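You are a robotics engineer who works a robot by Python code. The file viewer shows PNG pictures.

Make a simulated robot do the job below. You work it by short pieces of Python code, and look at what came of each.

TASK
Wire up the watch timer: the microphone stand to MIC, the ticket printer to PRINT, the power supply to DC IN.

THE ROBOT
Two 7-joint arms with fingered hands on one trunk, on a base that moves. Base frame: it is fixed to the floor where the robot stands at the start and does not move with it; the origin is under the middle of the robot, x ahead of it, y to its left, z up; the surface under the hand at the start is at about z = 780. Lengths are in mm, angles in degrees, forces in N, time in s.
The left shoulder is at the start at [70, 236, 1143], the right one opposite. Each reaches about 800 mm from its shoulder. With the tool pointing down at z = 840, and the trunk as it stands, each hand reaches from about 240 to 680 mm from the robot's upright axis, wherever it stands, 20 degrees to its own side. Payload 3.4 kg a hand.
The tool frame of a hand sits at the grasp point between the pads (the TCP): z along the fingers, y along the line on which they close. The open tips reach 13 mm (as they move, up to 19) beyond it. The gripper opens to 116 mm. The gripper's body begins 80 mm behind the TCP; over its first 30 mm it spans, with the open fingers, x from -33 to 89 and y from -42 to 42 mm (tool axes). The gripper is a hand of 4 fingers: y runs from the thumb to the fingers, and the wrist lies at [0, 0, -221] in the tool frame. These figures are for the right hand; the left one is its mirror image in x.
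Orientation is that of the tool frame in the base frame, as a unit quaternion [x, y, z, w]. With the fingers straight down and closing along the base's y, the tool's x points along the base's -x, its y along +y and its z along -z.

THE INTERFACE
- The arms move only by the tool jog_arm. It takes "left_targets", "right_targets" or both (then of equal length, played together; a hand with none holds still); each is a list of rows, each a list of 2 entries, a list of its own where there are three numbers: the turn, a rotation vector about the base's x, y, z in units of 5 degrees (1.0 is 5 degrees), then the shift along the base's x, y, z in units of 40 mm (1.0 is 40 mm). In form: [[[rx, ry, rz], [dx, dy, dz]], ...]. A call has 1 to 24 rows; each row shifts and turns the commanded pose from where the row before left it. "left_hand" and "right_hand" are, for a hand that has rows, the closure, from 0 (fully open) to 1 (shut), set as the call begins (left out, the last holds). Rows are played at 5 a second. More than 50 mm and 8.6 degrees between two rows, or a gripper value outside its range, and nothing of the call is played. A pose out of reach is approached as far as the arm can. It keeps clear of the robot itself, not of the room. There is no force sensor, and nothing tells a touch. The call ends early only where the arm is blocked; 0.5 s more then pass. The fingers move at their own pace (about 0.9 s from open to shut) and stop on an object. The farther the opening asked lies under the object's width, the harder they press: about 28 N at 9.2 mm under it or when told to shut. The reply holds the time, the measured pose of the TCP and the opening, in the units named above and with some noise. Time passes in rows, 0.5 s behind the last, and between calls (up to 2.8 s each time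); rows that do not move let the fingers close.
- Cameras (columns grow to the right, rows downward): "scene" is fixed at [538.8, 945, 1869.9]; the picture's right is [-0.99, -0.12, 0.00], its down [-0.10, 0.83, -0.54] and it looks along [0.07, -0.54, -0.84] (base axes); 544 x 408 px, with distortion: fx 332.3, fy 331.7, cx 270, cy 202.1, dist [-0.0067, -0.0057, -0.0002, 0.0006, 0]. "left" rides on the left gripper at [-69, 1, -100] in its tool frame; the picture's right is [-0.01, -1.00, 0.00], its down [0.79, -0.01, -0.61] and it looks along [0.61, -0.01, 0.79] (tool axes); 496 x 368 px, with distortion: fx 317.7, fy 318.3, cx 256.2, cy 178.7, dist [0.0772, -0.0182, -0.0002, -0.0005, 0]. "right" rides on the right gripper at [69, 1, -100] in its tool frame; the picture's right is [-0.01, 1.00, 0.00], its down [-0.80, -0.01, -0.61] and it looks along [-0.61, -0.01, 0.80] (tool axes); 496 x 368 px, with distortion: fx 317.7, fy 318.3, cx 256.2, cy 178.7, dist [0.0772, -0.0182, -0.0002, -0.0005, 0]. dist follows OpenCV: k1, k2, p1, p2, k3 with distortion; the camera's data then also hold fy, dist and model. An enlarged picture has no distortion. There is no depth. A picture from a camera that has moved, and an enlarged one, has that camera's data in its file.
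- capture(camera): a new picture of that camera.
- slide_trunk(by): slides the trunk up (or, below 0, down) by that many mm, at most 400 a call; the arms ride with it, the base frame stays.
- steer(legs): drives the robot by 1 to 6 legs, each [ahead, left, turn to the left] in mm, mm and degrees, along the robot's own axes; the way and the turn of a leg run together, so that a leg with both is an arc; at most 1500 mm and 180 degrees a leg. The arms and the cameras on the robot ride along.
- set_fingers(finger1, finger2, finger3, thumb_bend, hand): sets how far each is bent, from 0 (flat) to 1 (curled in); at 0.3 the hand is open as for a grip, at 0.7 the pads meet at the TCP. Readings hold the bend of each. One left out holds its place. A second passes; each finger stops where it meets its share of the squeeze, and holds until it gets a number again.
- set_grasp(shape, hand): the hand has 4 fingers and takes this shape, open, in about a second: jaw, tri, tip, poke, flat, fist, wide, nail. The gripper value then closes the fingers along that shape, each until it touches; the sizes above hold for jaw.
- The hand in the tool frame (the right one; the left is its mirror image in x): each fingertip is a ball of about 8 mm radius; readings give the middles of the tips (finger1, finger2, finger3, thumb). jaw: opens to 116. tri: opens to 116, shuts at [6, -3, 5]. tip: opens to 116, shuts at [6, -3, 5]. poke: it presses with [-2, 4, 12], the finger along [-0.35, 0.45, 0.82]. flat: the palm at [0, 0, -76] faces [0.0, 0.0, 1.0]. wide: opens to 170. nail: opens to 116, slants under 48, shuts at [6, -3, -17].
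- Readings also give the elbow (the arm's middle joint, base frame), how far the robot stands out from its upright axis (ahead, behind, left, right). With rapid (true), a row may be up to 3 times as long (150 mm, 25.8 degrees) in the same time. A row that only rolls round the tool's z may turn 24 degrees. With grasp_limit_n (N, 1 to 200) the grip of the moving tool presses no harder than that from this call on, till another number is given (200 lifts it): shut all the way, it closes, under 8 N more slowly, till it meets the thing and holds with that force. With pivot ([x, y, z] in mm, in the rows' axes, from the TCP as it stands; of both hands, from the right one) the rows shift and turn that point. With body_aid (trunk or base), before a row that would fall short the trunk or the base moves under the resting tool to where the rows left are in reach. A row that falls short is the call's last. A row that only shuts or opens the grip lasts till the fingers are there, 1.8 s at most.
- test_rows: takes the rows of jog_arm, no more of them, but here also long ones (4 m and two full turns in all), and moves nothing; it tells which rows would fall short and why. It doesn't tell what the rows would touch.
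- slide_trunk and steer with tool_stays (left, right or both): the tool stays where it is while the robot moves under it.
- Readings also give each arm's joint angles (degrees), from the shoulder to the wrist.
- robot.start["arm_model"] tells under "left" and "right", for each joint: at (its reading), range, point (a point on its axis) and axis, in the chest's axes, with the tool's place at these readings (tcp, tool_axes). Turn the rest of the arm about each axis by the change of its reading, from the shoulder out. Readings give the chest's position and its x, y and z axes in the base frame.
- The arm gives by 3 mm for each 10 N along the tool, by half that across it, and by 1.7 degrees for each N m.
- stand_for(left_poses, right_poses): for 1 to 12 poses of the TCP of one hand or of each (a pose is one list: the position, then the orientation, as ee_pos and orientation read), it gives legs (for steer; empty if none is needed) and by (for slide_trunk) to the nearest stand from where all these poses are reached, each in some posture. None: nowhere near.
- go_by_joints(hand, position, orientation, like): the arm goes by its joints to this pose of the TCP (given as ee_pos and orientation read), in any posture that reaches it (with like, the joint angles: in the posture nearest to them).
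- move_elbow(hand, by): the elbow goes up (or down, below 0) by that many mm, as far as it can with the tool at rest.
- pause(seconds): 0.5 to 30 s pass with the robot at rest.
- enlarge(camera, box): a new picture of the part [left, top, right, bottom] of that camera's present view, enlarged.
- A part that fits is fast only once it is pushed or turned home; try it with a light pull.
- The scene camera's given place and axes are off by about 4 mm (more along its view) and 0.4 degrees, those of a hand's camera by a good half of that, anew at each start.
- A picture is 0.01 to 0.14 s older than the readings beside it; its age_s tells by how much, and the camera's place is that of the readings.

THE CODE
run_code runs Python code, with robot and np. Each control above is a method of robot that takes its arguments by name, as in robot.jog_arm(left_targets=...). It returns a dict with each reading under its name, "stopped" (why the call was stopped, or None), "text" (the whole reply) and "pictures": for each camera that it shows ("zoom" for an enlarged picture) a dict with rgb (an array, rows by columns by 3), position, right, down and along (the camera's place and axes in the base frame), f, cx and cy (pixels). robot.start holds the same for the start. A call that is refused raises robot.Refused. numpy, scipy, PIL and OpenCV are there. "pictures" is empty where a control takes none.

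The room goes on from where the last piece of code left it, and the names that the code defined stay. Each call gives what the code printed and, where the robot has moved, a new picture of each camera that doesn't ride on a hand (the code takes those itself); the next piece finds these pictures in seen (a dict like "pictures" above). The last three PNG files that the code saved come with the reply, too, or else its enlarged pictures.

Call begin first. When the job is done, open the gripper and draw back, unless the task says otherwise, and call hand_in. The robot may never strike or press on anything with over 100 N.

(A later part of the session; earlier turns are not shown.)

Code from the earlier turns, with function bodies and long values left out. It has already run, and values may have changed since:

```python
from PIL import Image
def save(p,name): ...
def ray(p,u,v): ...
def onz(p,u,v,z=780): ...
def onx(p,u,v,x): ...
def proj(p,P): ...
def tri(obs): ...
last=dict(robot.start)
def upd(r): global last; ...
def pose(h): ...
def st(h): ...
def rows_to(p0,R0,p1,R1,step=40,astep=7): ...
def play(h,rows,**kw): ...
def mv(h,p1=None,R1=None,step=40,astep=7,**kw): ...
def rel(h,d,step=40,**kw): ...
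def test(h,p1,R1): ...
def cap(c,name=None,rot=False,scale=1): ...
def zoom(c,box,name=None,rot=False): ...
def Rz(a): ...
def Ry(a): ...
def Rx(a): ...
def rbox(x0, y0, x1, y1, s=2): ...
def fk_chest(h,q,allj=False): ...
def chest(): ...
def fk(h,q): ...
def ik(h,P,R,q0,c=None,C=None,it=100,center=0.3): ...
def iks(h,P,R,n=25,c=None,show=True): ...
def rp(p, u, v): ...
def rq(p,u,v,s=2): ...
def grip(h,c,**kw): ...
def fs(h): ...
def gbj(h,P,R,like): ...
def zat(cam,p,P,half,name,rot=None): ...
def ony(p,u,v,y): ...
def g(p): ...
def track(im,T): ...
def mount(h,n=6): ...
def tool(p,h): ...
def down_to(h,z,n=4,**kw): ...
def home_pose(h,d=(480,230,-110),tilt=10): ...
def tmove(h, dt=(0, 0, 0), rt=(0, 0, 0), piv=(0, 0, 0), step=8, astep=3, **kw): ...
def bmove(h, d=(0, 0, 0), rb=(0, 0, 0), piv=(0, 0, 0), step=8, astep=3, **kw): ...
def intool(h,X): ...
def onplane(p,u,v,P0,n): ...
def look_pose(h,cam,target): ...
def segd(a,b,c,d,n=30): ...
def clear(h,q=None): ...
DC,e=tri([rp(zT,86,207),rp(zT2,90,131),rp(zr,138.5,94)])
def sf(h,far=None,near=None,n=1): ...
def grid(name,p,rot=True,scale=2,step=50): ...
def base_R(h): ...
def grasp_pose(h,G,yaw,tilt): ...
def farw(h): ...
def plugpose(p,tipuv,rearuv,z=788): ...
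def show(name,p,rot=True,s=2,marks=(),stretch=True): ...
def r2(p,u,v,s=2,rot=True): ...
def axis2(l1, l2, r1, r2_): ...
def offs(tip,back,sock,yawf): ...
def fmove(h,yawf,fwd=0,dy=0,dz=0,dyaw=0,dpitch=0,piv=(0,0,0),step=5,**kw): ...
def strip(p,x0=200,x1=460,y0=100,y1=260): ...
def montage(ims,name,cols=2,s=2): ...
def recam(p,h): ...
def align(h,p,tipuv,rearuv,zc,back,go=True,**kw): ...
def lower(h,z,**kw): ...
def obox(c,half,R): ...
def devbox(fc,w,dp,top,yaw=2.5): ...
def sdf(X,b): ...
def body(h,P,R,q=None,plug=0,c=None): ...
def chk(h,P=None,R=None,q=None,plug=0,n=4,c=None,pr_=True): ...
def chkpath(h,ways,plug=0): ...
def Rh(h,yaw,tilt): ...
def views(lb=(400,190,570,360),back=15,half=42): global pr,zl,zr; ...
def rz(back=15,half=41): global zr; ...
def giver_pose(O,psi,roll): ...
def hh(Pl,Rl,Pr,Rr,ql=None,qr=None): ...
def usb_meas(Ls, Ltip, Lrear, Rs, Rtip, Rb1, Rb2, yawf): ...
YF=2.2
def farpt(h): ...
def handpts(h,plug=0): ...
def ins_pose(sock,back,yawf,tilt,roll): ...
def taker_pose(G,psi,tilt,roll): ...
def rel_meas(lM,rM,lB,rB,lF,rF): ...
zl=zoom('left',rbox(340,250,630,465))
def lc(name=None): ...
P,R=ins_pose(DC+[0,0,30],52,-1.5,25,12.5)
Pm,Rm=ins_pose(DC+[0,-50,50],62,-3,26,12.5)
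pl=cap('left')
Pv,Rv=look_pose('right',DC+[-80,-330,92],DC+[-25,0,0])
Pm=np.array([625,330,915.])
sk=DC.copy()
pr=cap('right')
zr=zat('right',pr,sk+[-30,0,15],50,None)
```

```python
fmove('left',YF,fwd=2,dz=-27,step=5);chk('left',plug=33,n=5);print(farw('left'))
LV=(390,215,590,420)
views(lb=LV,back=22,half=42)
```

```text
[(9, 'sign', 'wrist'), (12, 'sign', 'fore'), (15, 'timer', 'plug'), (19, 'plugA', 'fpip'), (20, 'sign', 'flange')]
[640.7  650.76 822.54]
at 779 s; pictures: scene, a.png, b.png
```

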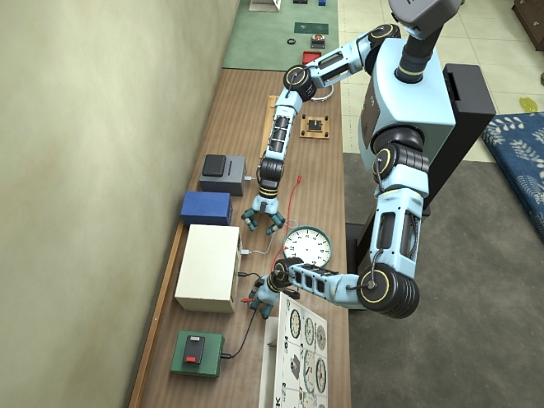

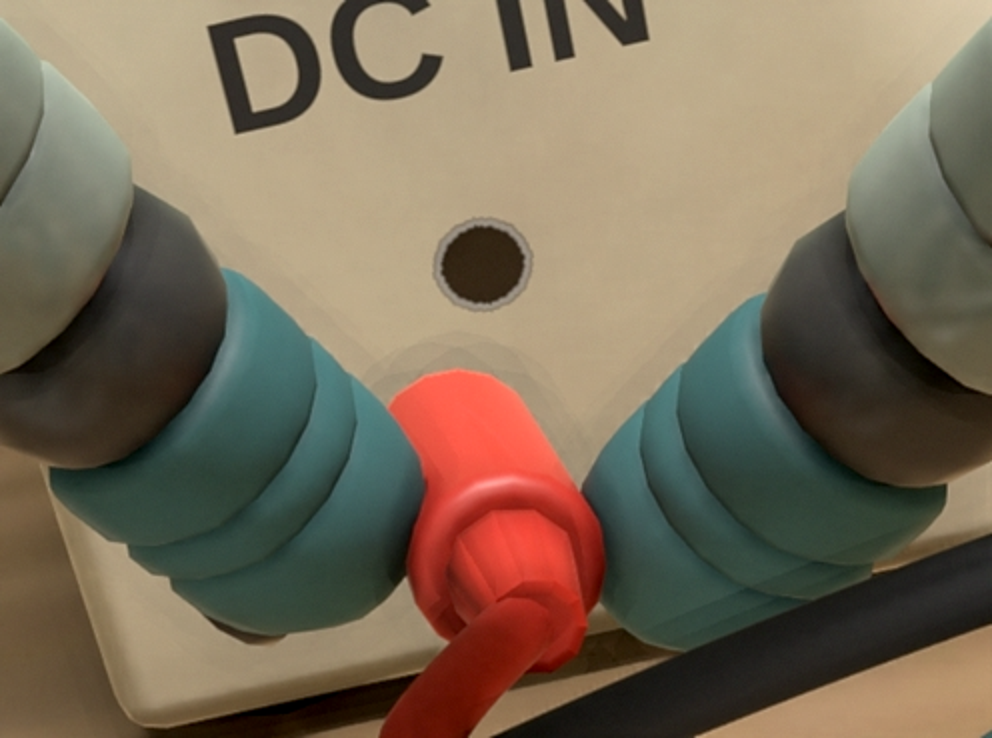

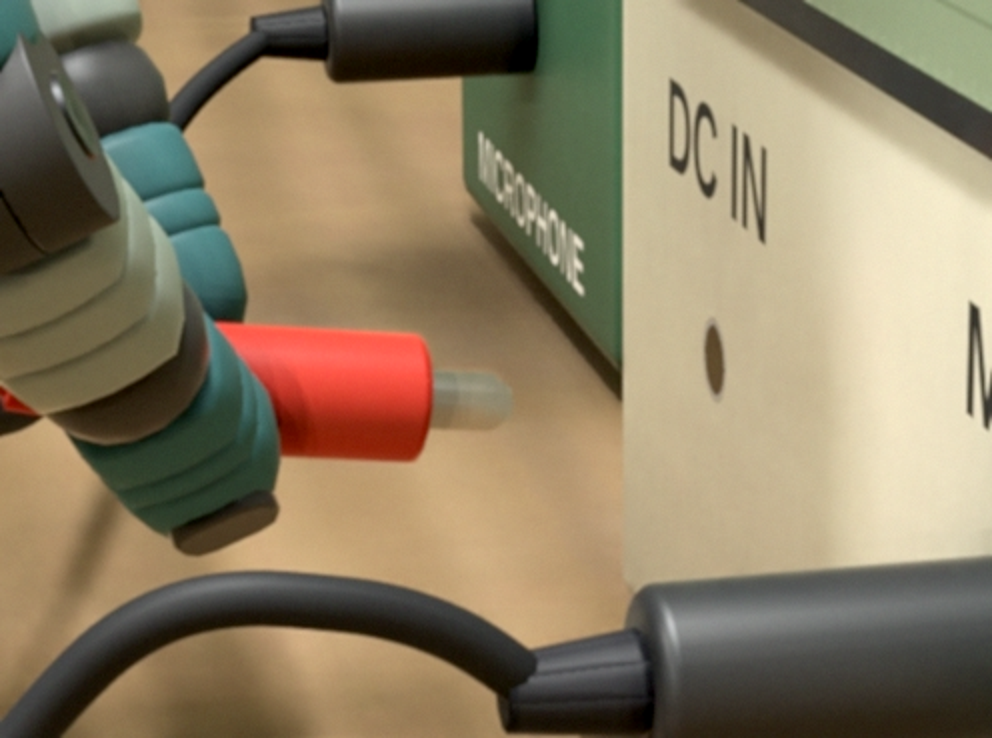

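```python
def meas(lH,rH,lF,lB,rT,rB):
    H_,e=tri([r2(zl,*lH),r2(zr,*rH)]);print('hole',H_,e)
    # carry the hole's residual so that both rays meet
    o1,d1=ray(*r2(zl,*lH));Hl=o1+d1*((H_-o1)@d1);o2,d2=ray(*r2(zr,*rH));Hr=o2+d2*((H_-o2)@d2)
    zr_=dict(zr);zr_['position']=np.array(zr['position'])+(Hl-Hr)
    A,B=axis2(r2(zl,*lF),r2(zl,*lB),r2(zr_,*rT),r2(zr_,*rB));print('tip',A,'tool',intool('left',A))
    return offs(A,B,Hl,YF),A,B,Hl
o_,A,B,Hh=meas((482.5,264),(714.5,359),(462,448),(507,562),(513,402),(250,389))
pl=cap('left');show('a.png',pl);z=zat('right',pr,sk+[-60,0,0],75,None);show('b.png',z)
```

```text
hole [689.54 648.63 820.01] [0.45, 0.45]
tip [670.93 652.47 815.38] tool [43.3  -1.02 24.11]
{'gap': 18.29, 'dy': -4.63, 'dz': 4.21, 'yaw': 4.14, 'pitch': -7.99}
at 779 s; pictures: a.png, b.png
```

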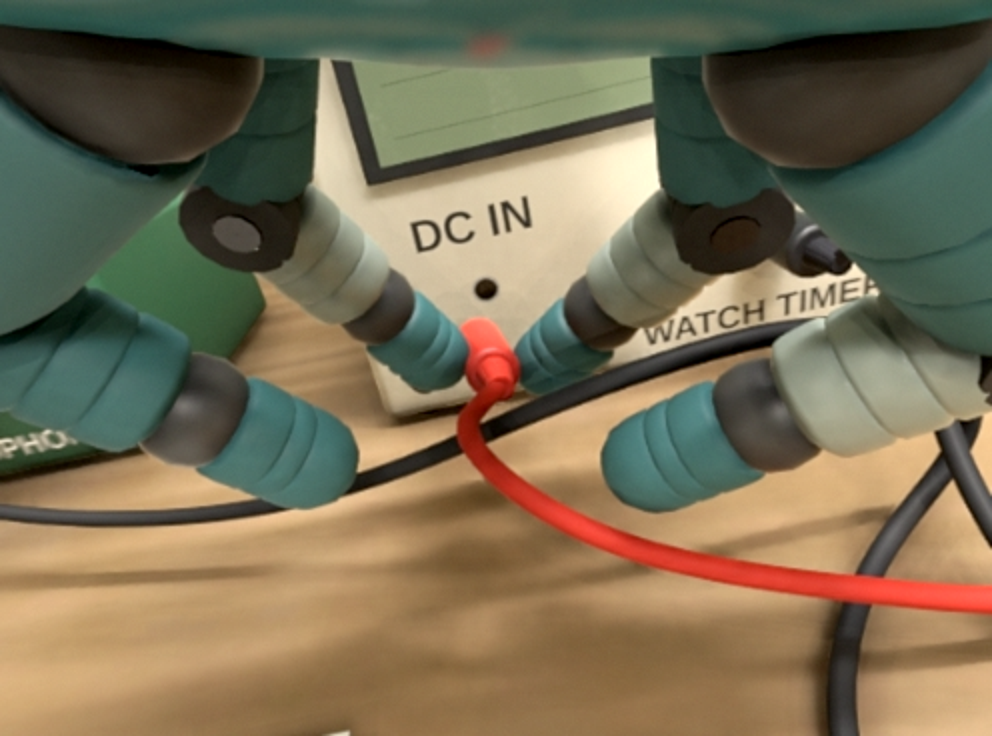

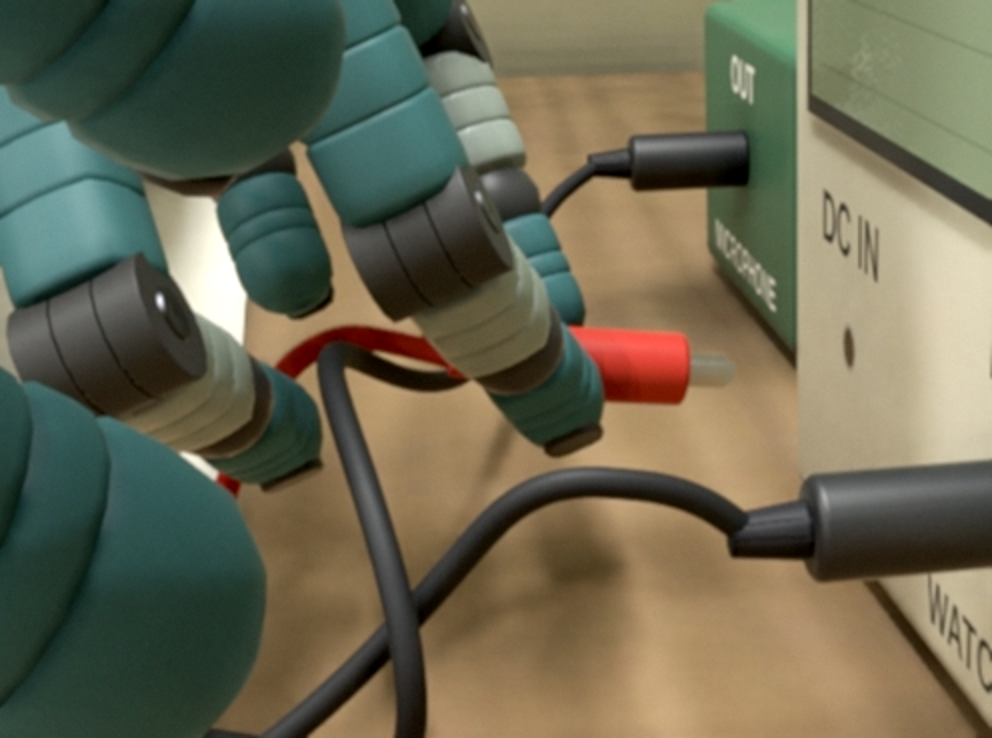

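```python
tipT=intool('left',A)
F=Rz(YF);dR=F*Rz(-3)*Ry(-4.5)*Rx(3)*F.inv()
P,R=pose('left');d_=F.apply([8,-4.6,4.8]);Pn=P+d_+R.apply(tipT)-(dR*R).apply(tipT);chk('left',Pn,dR*R,q=last['left_joint angles'],n=5)
bmove('left',d_,dR.as_rotvec(degrees=True),tipT,step=3,astep=1.5);chk('left',n=5);print(farw('left'));fs('left')
views(lb=LV,back=22,half=42)
```

```text
[(14, 'plugA', 'fpip'), (16, 'sign', 'wrist'), (19, 'sign', 'fore'), (25, 'sign', 'flange'), (29, 'timer', 'ftip')]
[(14, 'plugA', 'fpip'), (17, 'sign', 'wrist'), (21, 'sign', 'fore'), (26, 'sign', 'flange'), (29, 'plugA', 'fdip')]
[647.25 646.04 826.19]
left fingers gap 39.8 bend [0.59, 0.65, 0.69, 0.48] tips [[-18.8, 26.4, -13.9], [18.9, 14.5, 6.4], [18.5, -10.4, 4.9], [-18.9, -26.4, -14.3]]
at 781 s; pictures: scene, a.png, b.png
```

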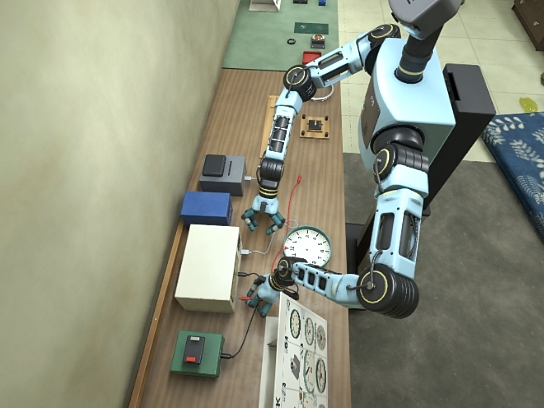

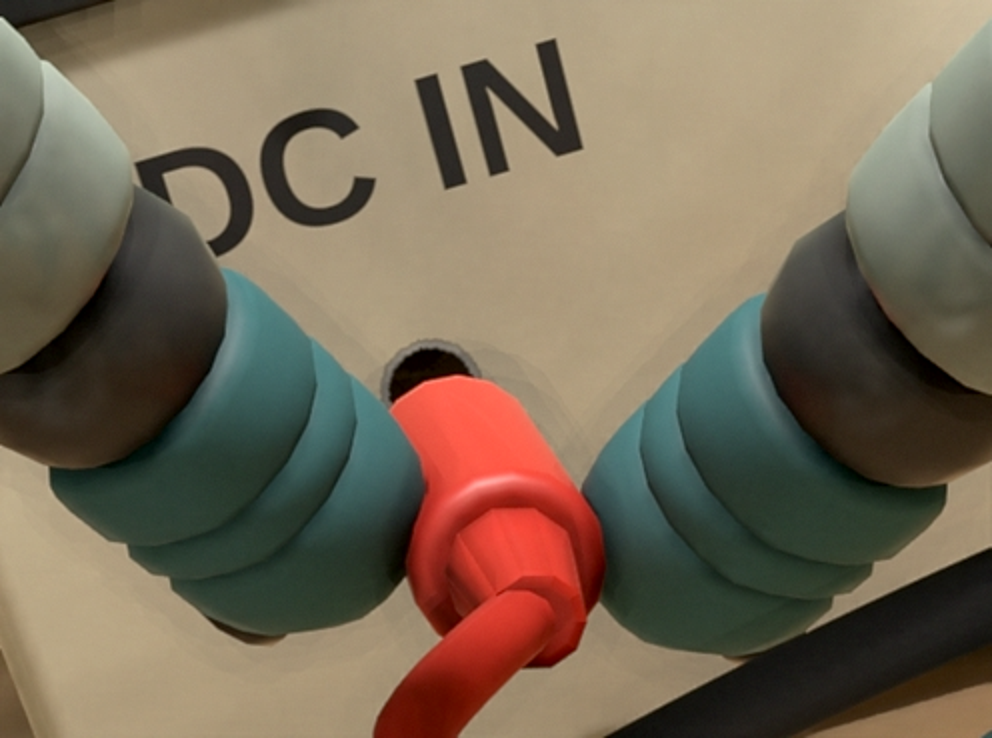

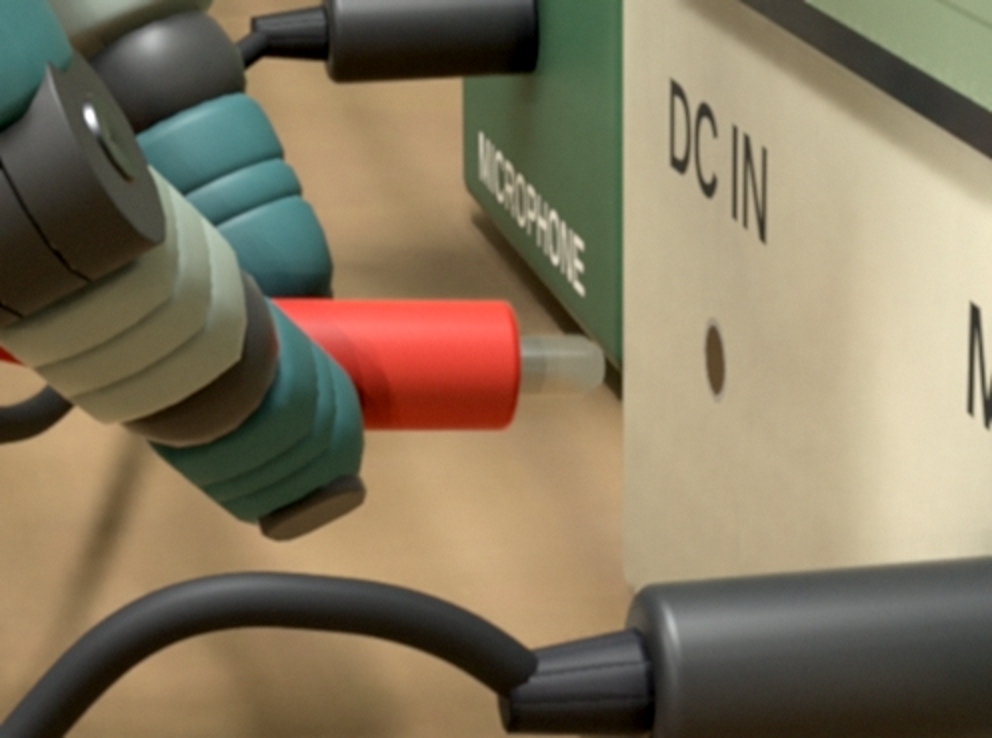

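```python
o_,A,B,Hh=meas((432,387),(714.5,359),(460,457),(507,560),(603,365),(300,363.5))
```

```text
hole [689.45 648.98 819.55] [0.78, 0.78]
tip [678.46 648.16 819.03] tool [42.17 -2.   26.82]
{'gap': 10.78, 'dy': 0.25, 'dz': -0.22, 'yaw': 2.28, 'pitch': -4.81}
at 781 s; pictures: none, as the robot has not moved
```

```python
tipT=intool('left',A)
fmove('left',YF,fwd=7.5,dy=0.2,dz=-0.1,dyaw=-1.5,dpitch=2.5,piv=tipT,step=3);chk('left',n=4);print(farw('left'));fs('left')
views(lb=LV,back=22,half=42)
```

```text
[(11, 'plugA', 'fpip'), (12, 'sign', 'wrist'), (16, 'sign', 'fore'), (22, 'timer', 'ftip')]
[654.53 648.47 823.36]
left fingers gap 39.8 bend [0.59, 0.65, 0.69, 0.48] tips [[-18.8, 26.4, -13.9], [18.9, 14.5, 6.4], [18.5, -10.4, 4.9], [-18.9, -26.4, -14.3]]
at 782 s; pictures: scene, a.png, b.png
```

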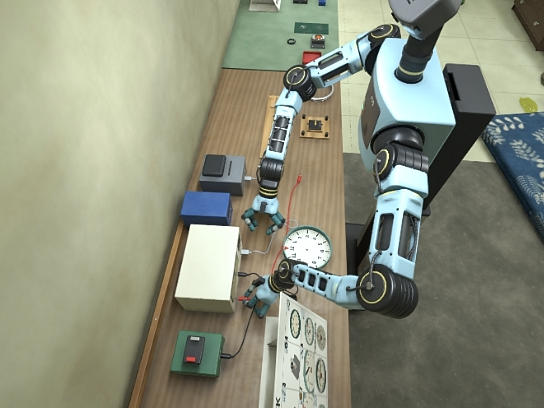

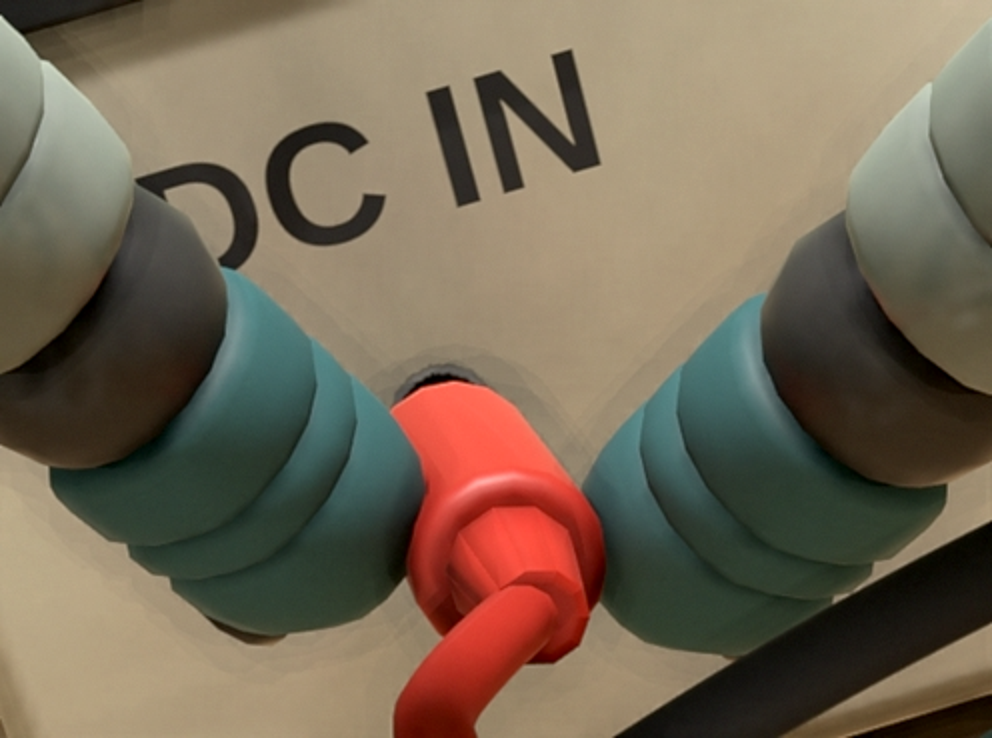

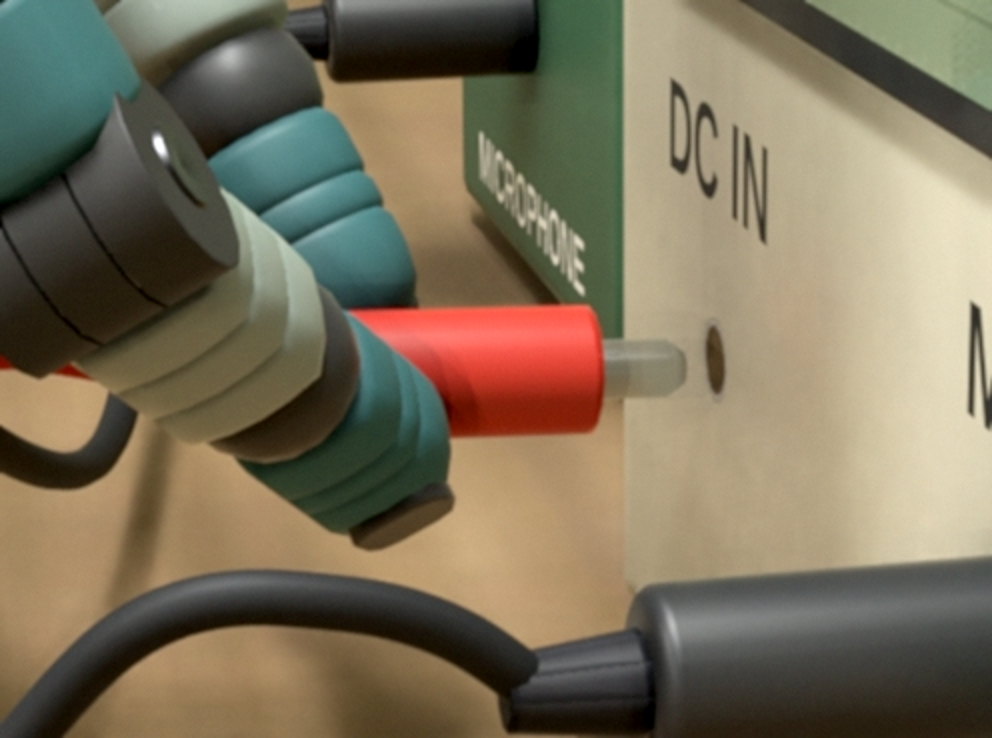

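```python
o_,A,B,Hh=meas((443,414),(715,359),(459,462),(507,558),(686,367),(400,373))
fmove('left',YF,fwd=1.5,dy=o_['dy'],dz=o_['dz']+0.6,step=3)
def rzs(): return np.asarray(rz(22,42)['rgb'])[::-1,::-1][90:290,130:430]
ims=[rzs()];print(farw('left'))
fmove('left',YF,fwd=2,step=3);ims.append(rzs());print(farw('left'))
Image.fromarray(np.vstack(ims).astype(np.uint8)).resize((900,1200),Image.BICUBIC).save('b.png');zl=zoom('left',rbox(*LV));show('a.png',zl)
```

```text
hole [689.77 649.79 819.65] [0.51, 0.51]
tip [686.91 649.91 818.49] tool [43.25 -2.32 26.63]
{'gap': 2.72, 'dy': -0.33, 'dz': 0.68, 'yaw': 1.32, 'pitch': -3.07}
[655.54 648.38 825.63]
[656.64 647.88 825.23]
at 784 s; pictures: scene, b.png, a.png
```

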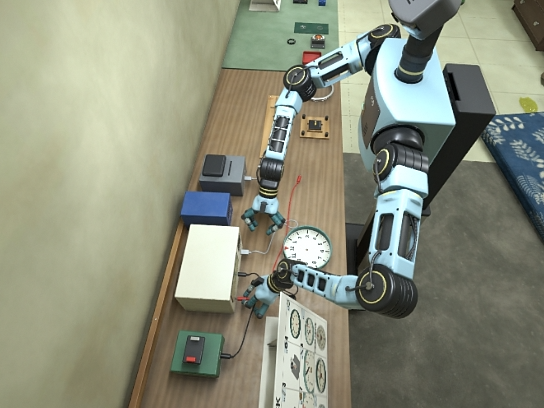

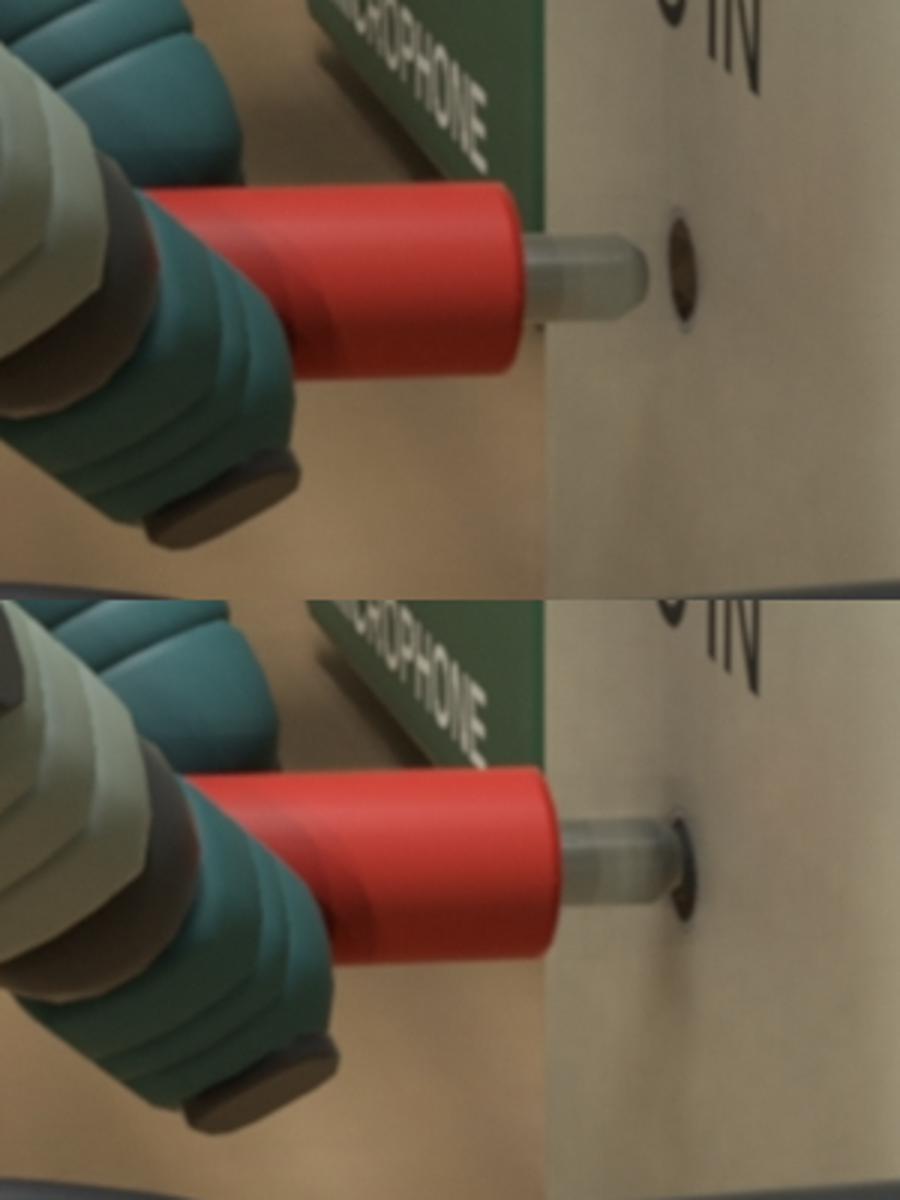

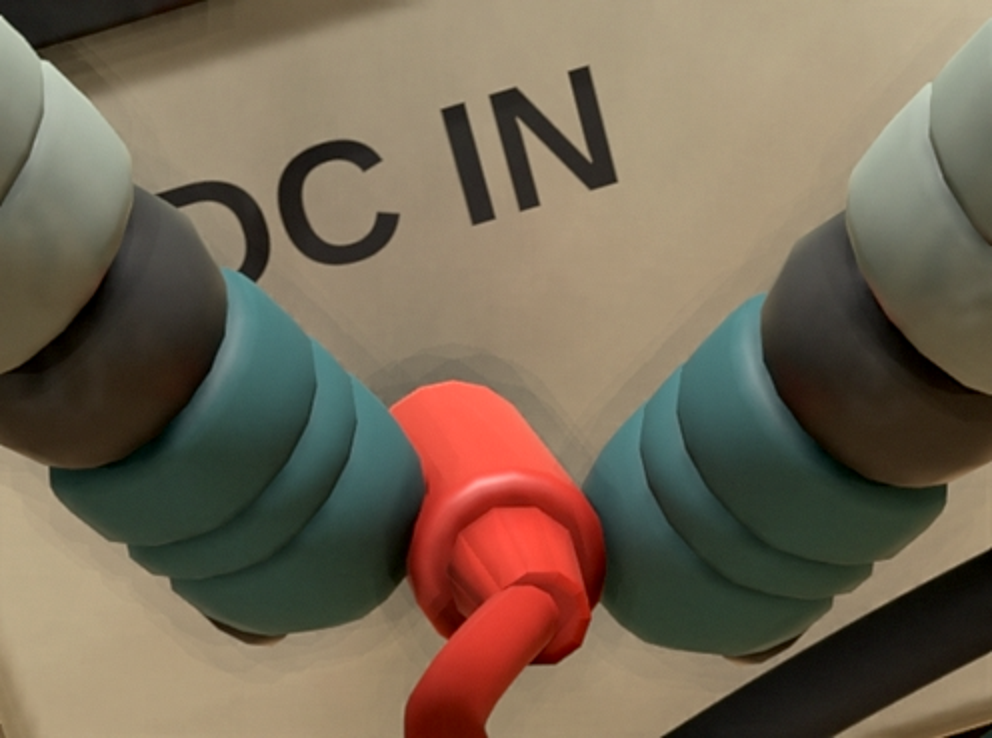

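```python
fmove('left',YF,fwd=0.3,dy=-1.0,dz=-0.7,step=3);ims=[rzs()];print(farw('left'))
Image.fromarray(np.vstack(ims).astype(np.uint8)).resize((900,600),Image.BICUBIC).save('b.png');zl=zoom('left',rbox(*LV));show('a.png',zl)
```

```text
[657.04 648.78 826.23]
at 784 s; pictures: scene, b.png, a.png
```

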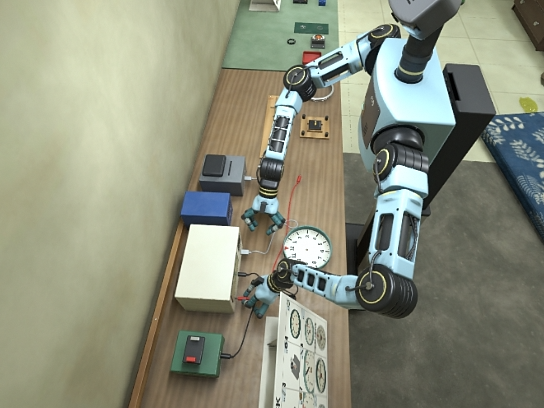

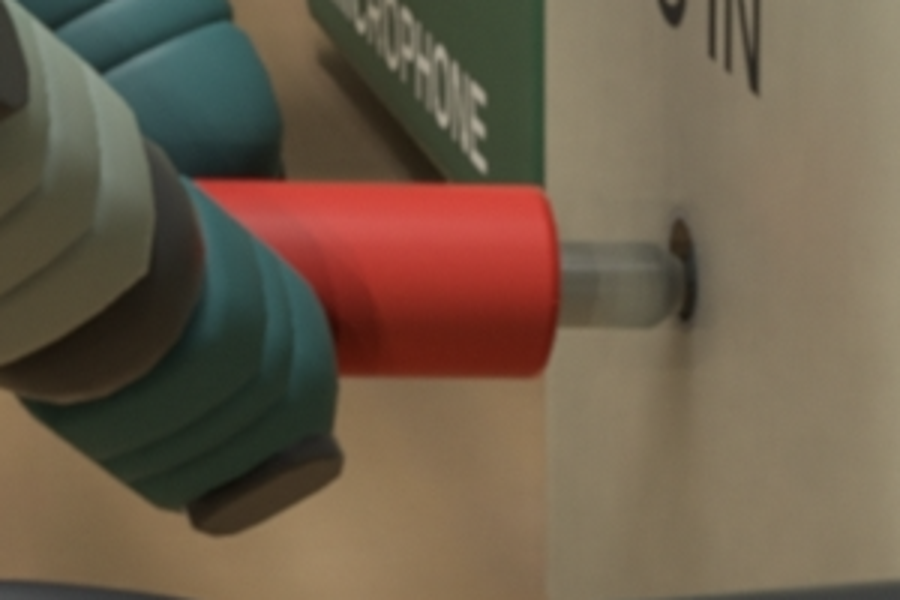

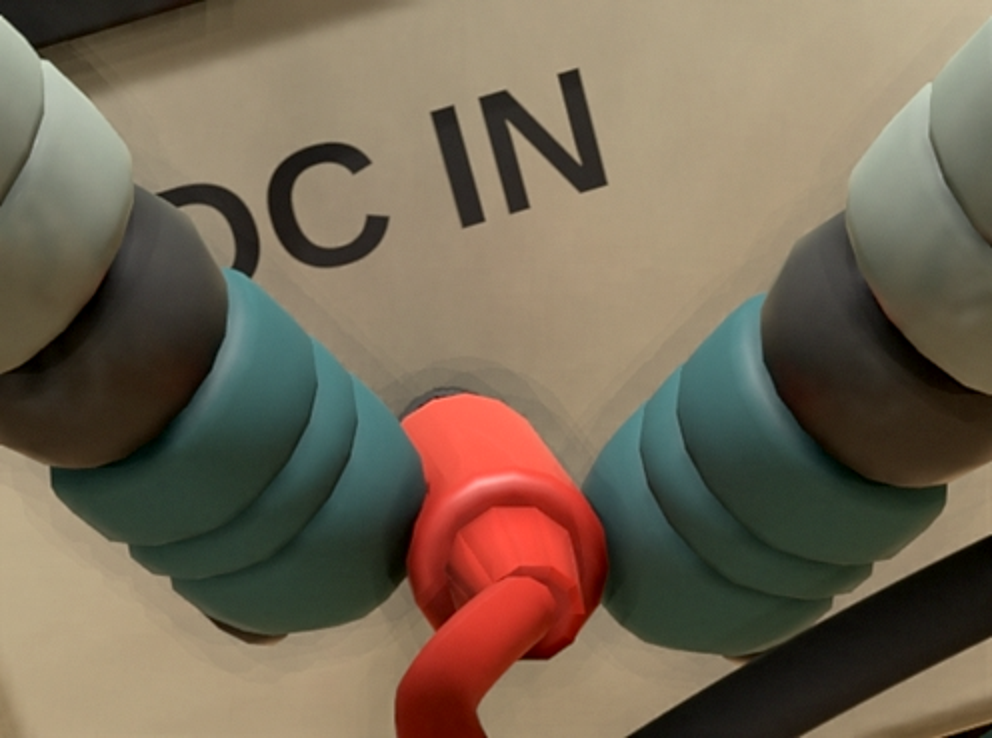

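```python
ims=[]
for k in range(2):
    fmove('left',YF,fwd=1.8,dz=0,step=3);ims.append(rzs());print(farw('left'))
Image.fromarray(np.vstack(ims).astype(np.uint8)).resize((900,1200),Image.BICUBIC).save('b.png');zl=zoom('left',rbox(*LV));show('a.png',zl);fs('left')
```

```text
[660.24 647.78 825.93]
[661.04 646.58 825.53]
left fingers gap 39.8 bend [0.59, 0.65, 0.69, 0.48] tips [[-18.8, 26.4, -13.9], [18.9, 14.5, 6.4], [19.1, -9.9, 3.9], [-18.9, -26.4, -14.3]]
at 785 s; pictures: scene, b.png, a.png
```

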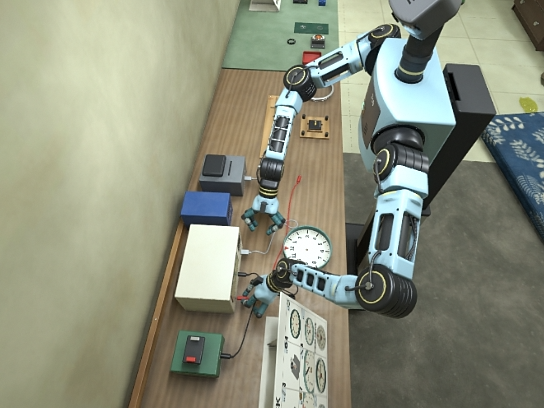

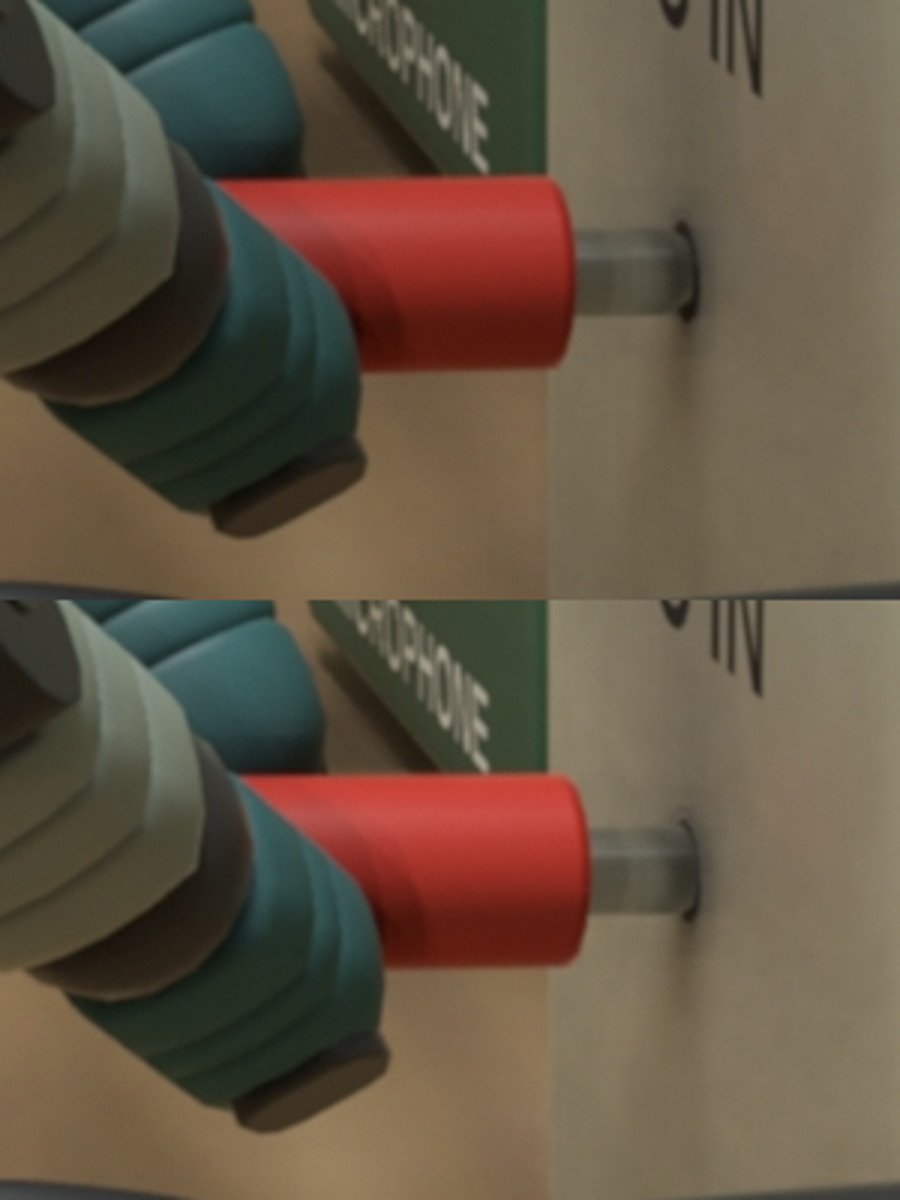

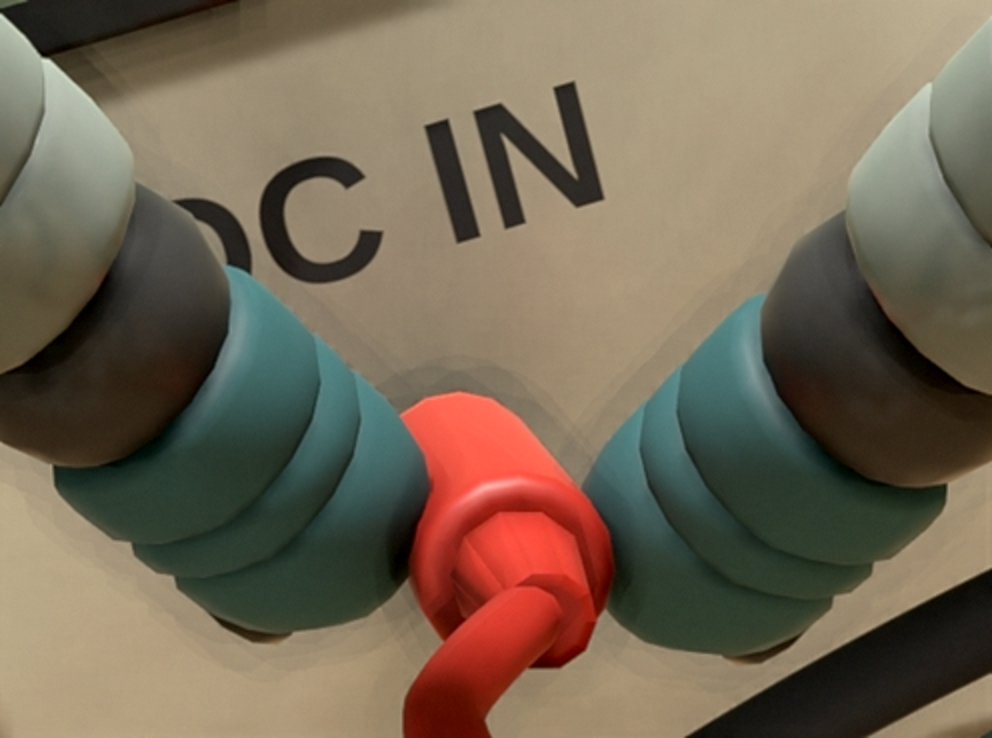

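```python
views(lb=LV,back=22,half=42)
n_=Rz(YF).apply([1,0,0])
def ideal(z,huv,backs=(0,10,20,35)):
    o,d=ray(*r2(z,*huv));H_=o+d*((Hh-o)@d);return [H_-b*n_ for b in backs]
show('b.png',zr,marks=ideal(zr,(716,360)));show('a.png',zl,marks=ideal(zl,(604-161,201+254),(0,8,35)))
```

```text
at 785 s; pictures: b.png, a.png
```

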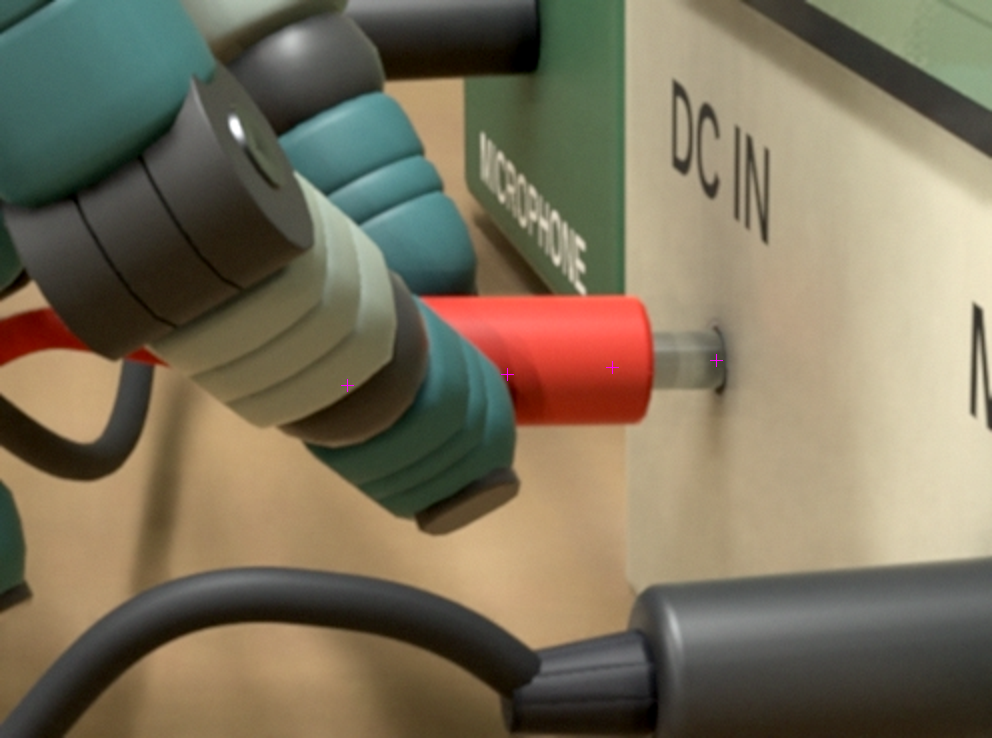

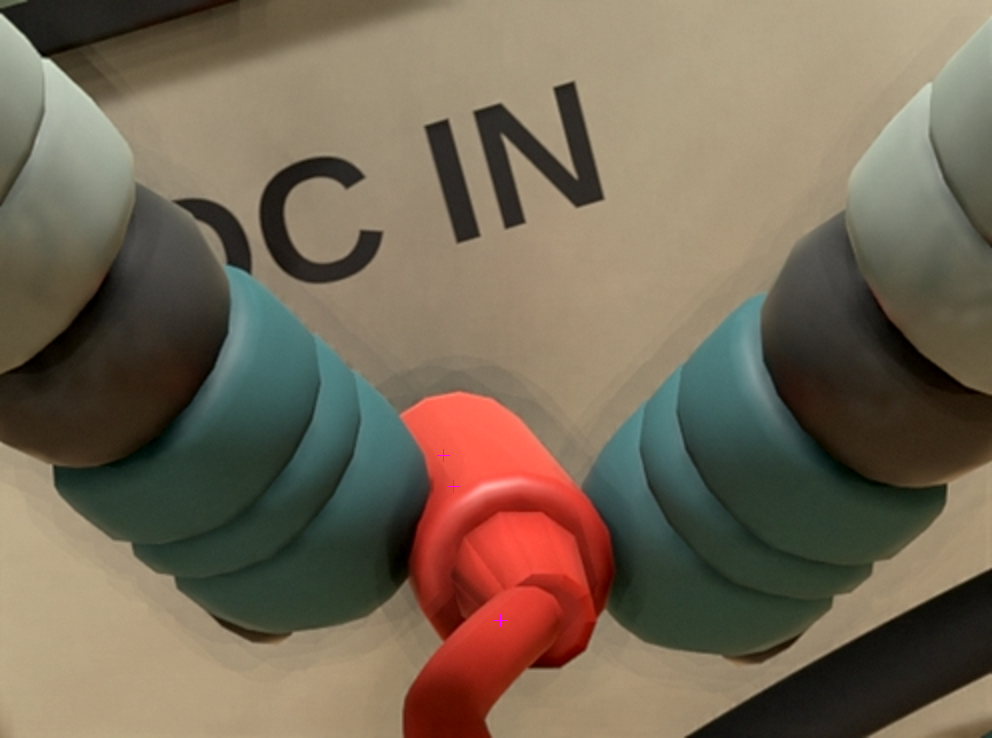

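```python
ims=[]
fmove('left',YF,fwd=0.3,dy=1.4,dz=-2.8,step=1.6);print(farw('left'))
views(lb=LV,back=22,half=42);show('b.png',zr,marks=ideal(zr,(716,360)));fs('left')
```

```text
[660.64 648.88 822.43]
left fingers gap 39.8 bend [0.59, 0.65, 0.69, 0.48] tips [[-18.8, 26.4, -13.9], [18.9, 14.5, 6.4], [19.1, -9.9, 3.9], [-18.9, -26.4, -14.3]]
at 786 s; pictures: scene, a.png, b.png
```

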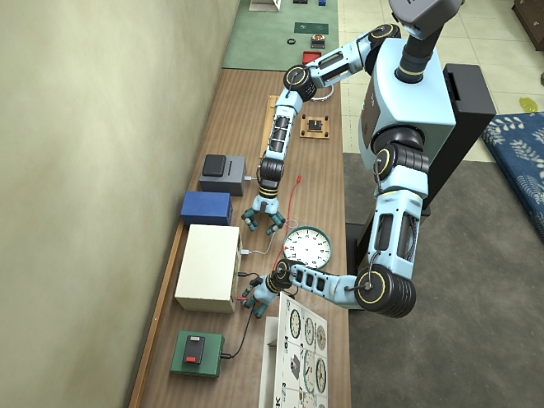

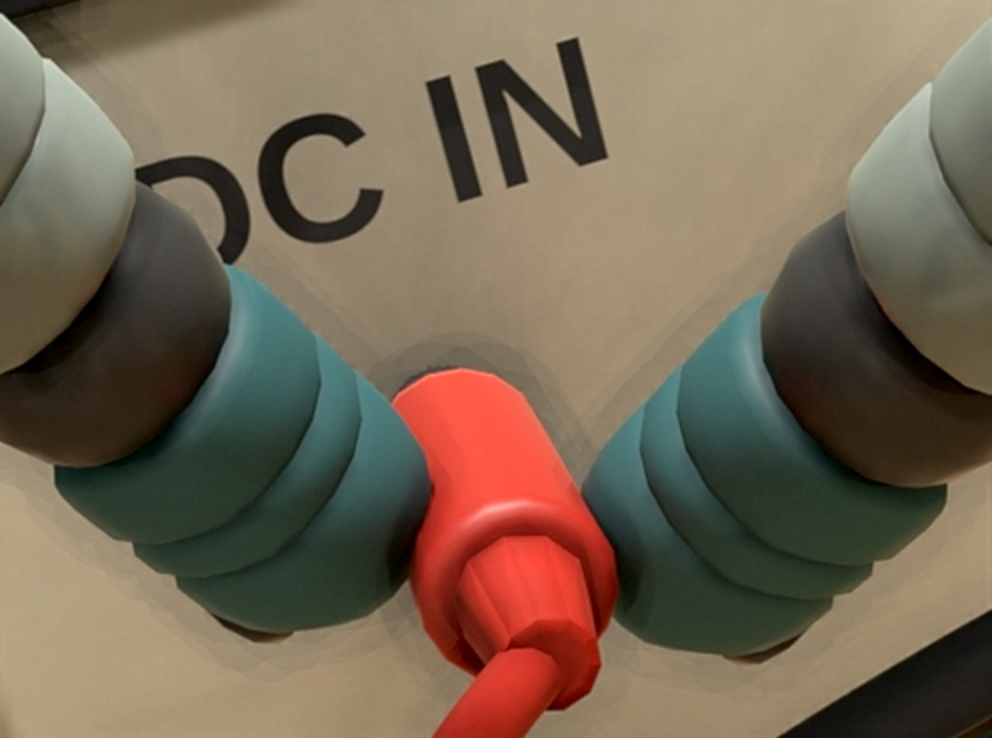

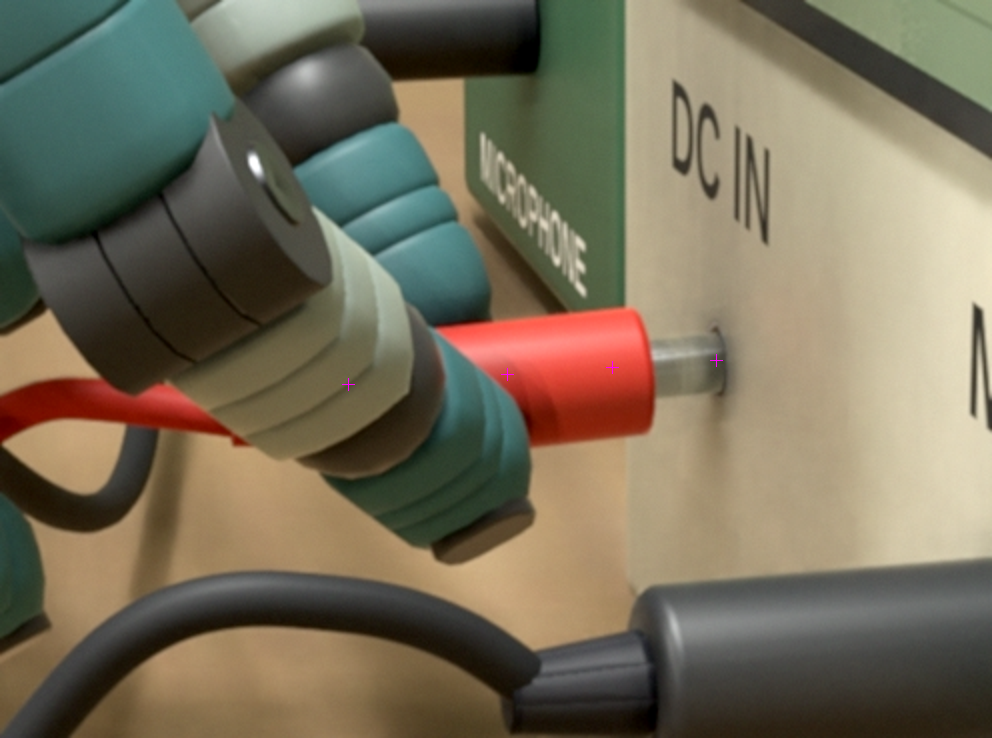

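```python
fmove('left',YF,fwd=-0.4,dz=0.7,step=2,grasp_limit_n=16)
sf('left',far=0.74);fs('left');ims=[rzs()]
fmove('left',YF,fwd=2.5,step=2.5);ims.append(rzs());print(farw('left'));fs('left')
Image.fromarray(np.vstack(ims).astype(np.uint8)).resize((900,1200),Image.BICUBIC).save('b.png');zl=zoom('left',rbox(*LV));show('a.png',zl)
```

```text
left fingers gap 39.8 bend [0.59, 0.66, 0.68, 0.48] tips [[-18.8, 26.4, -13.9], [18.5, 14.3, 5.5], [19.3, -10.4, 5.6], [-18.9, -26.4, -14.3]]
[662.54 649.48 822.03]
left fingers gap 39.8 bend [0.59, 0.65, 0.69, 0.48] tips [[-18.8, 26.4, -13.9], [18.5, 14.3, 5.5], [19.3, -10.4, 5.6], [-18.9, -26.4, -14.3]]
at 789 s; pictures: scene, b.png, a.png
```

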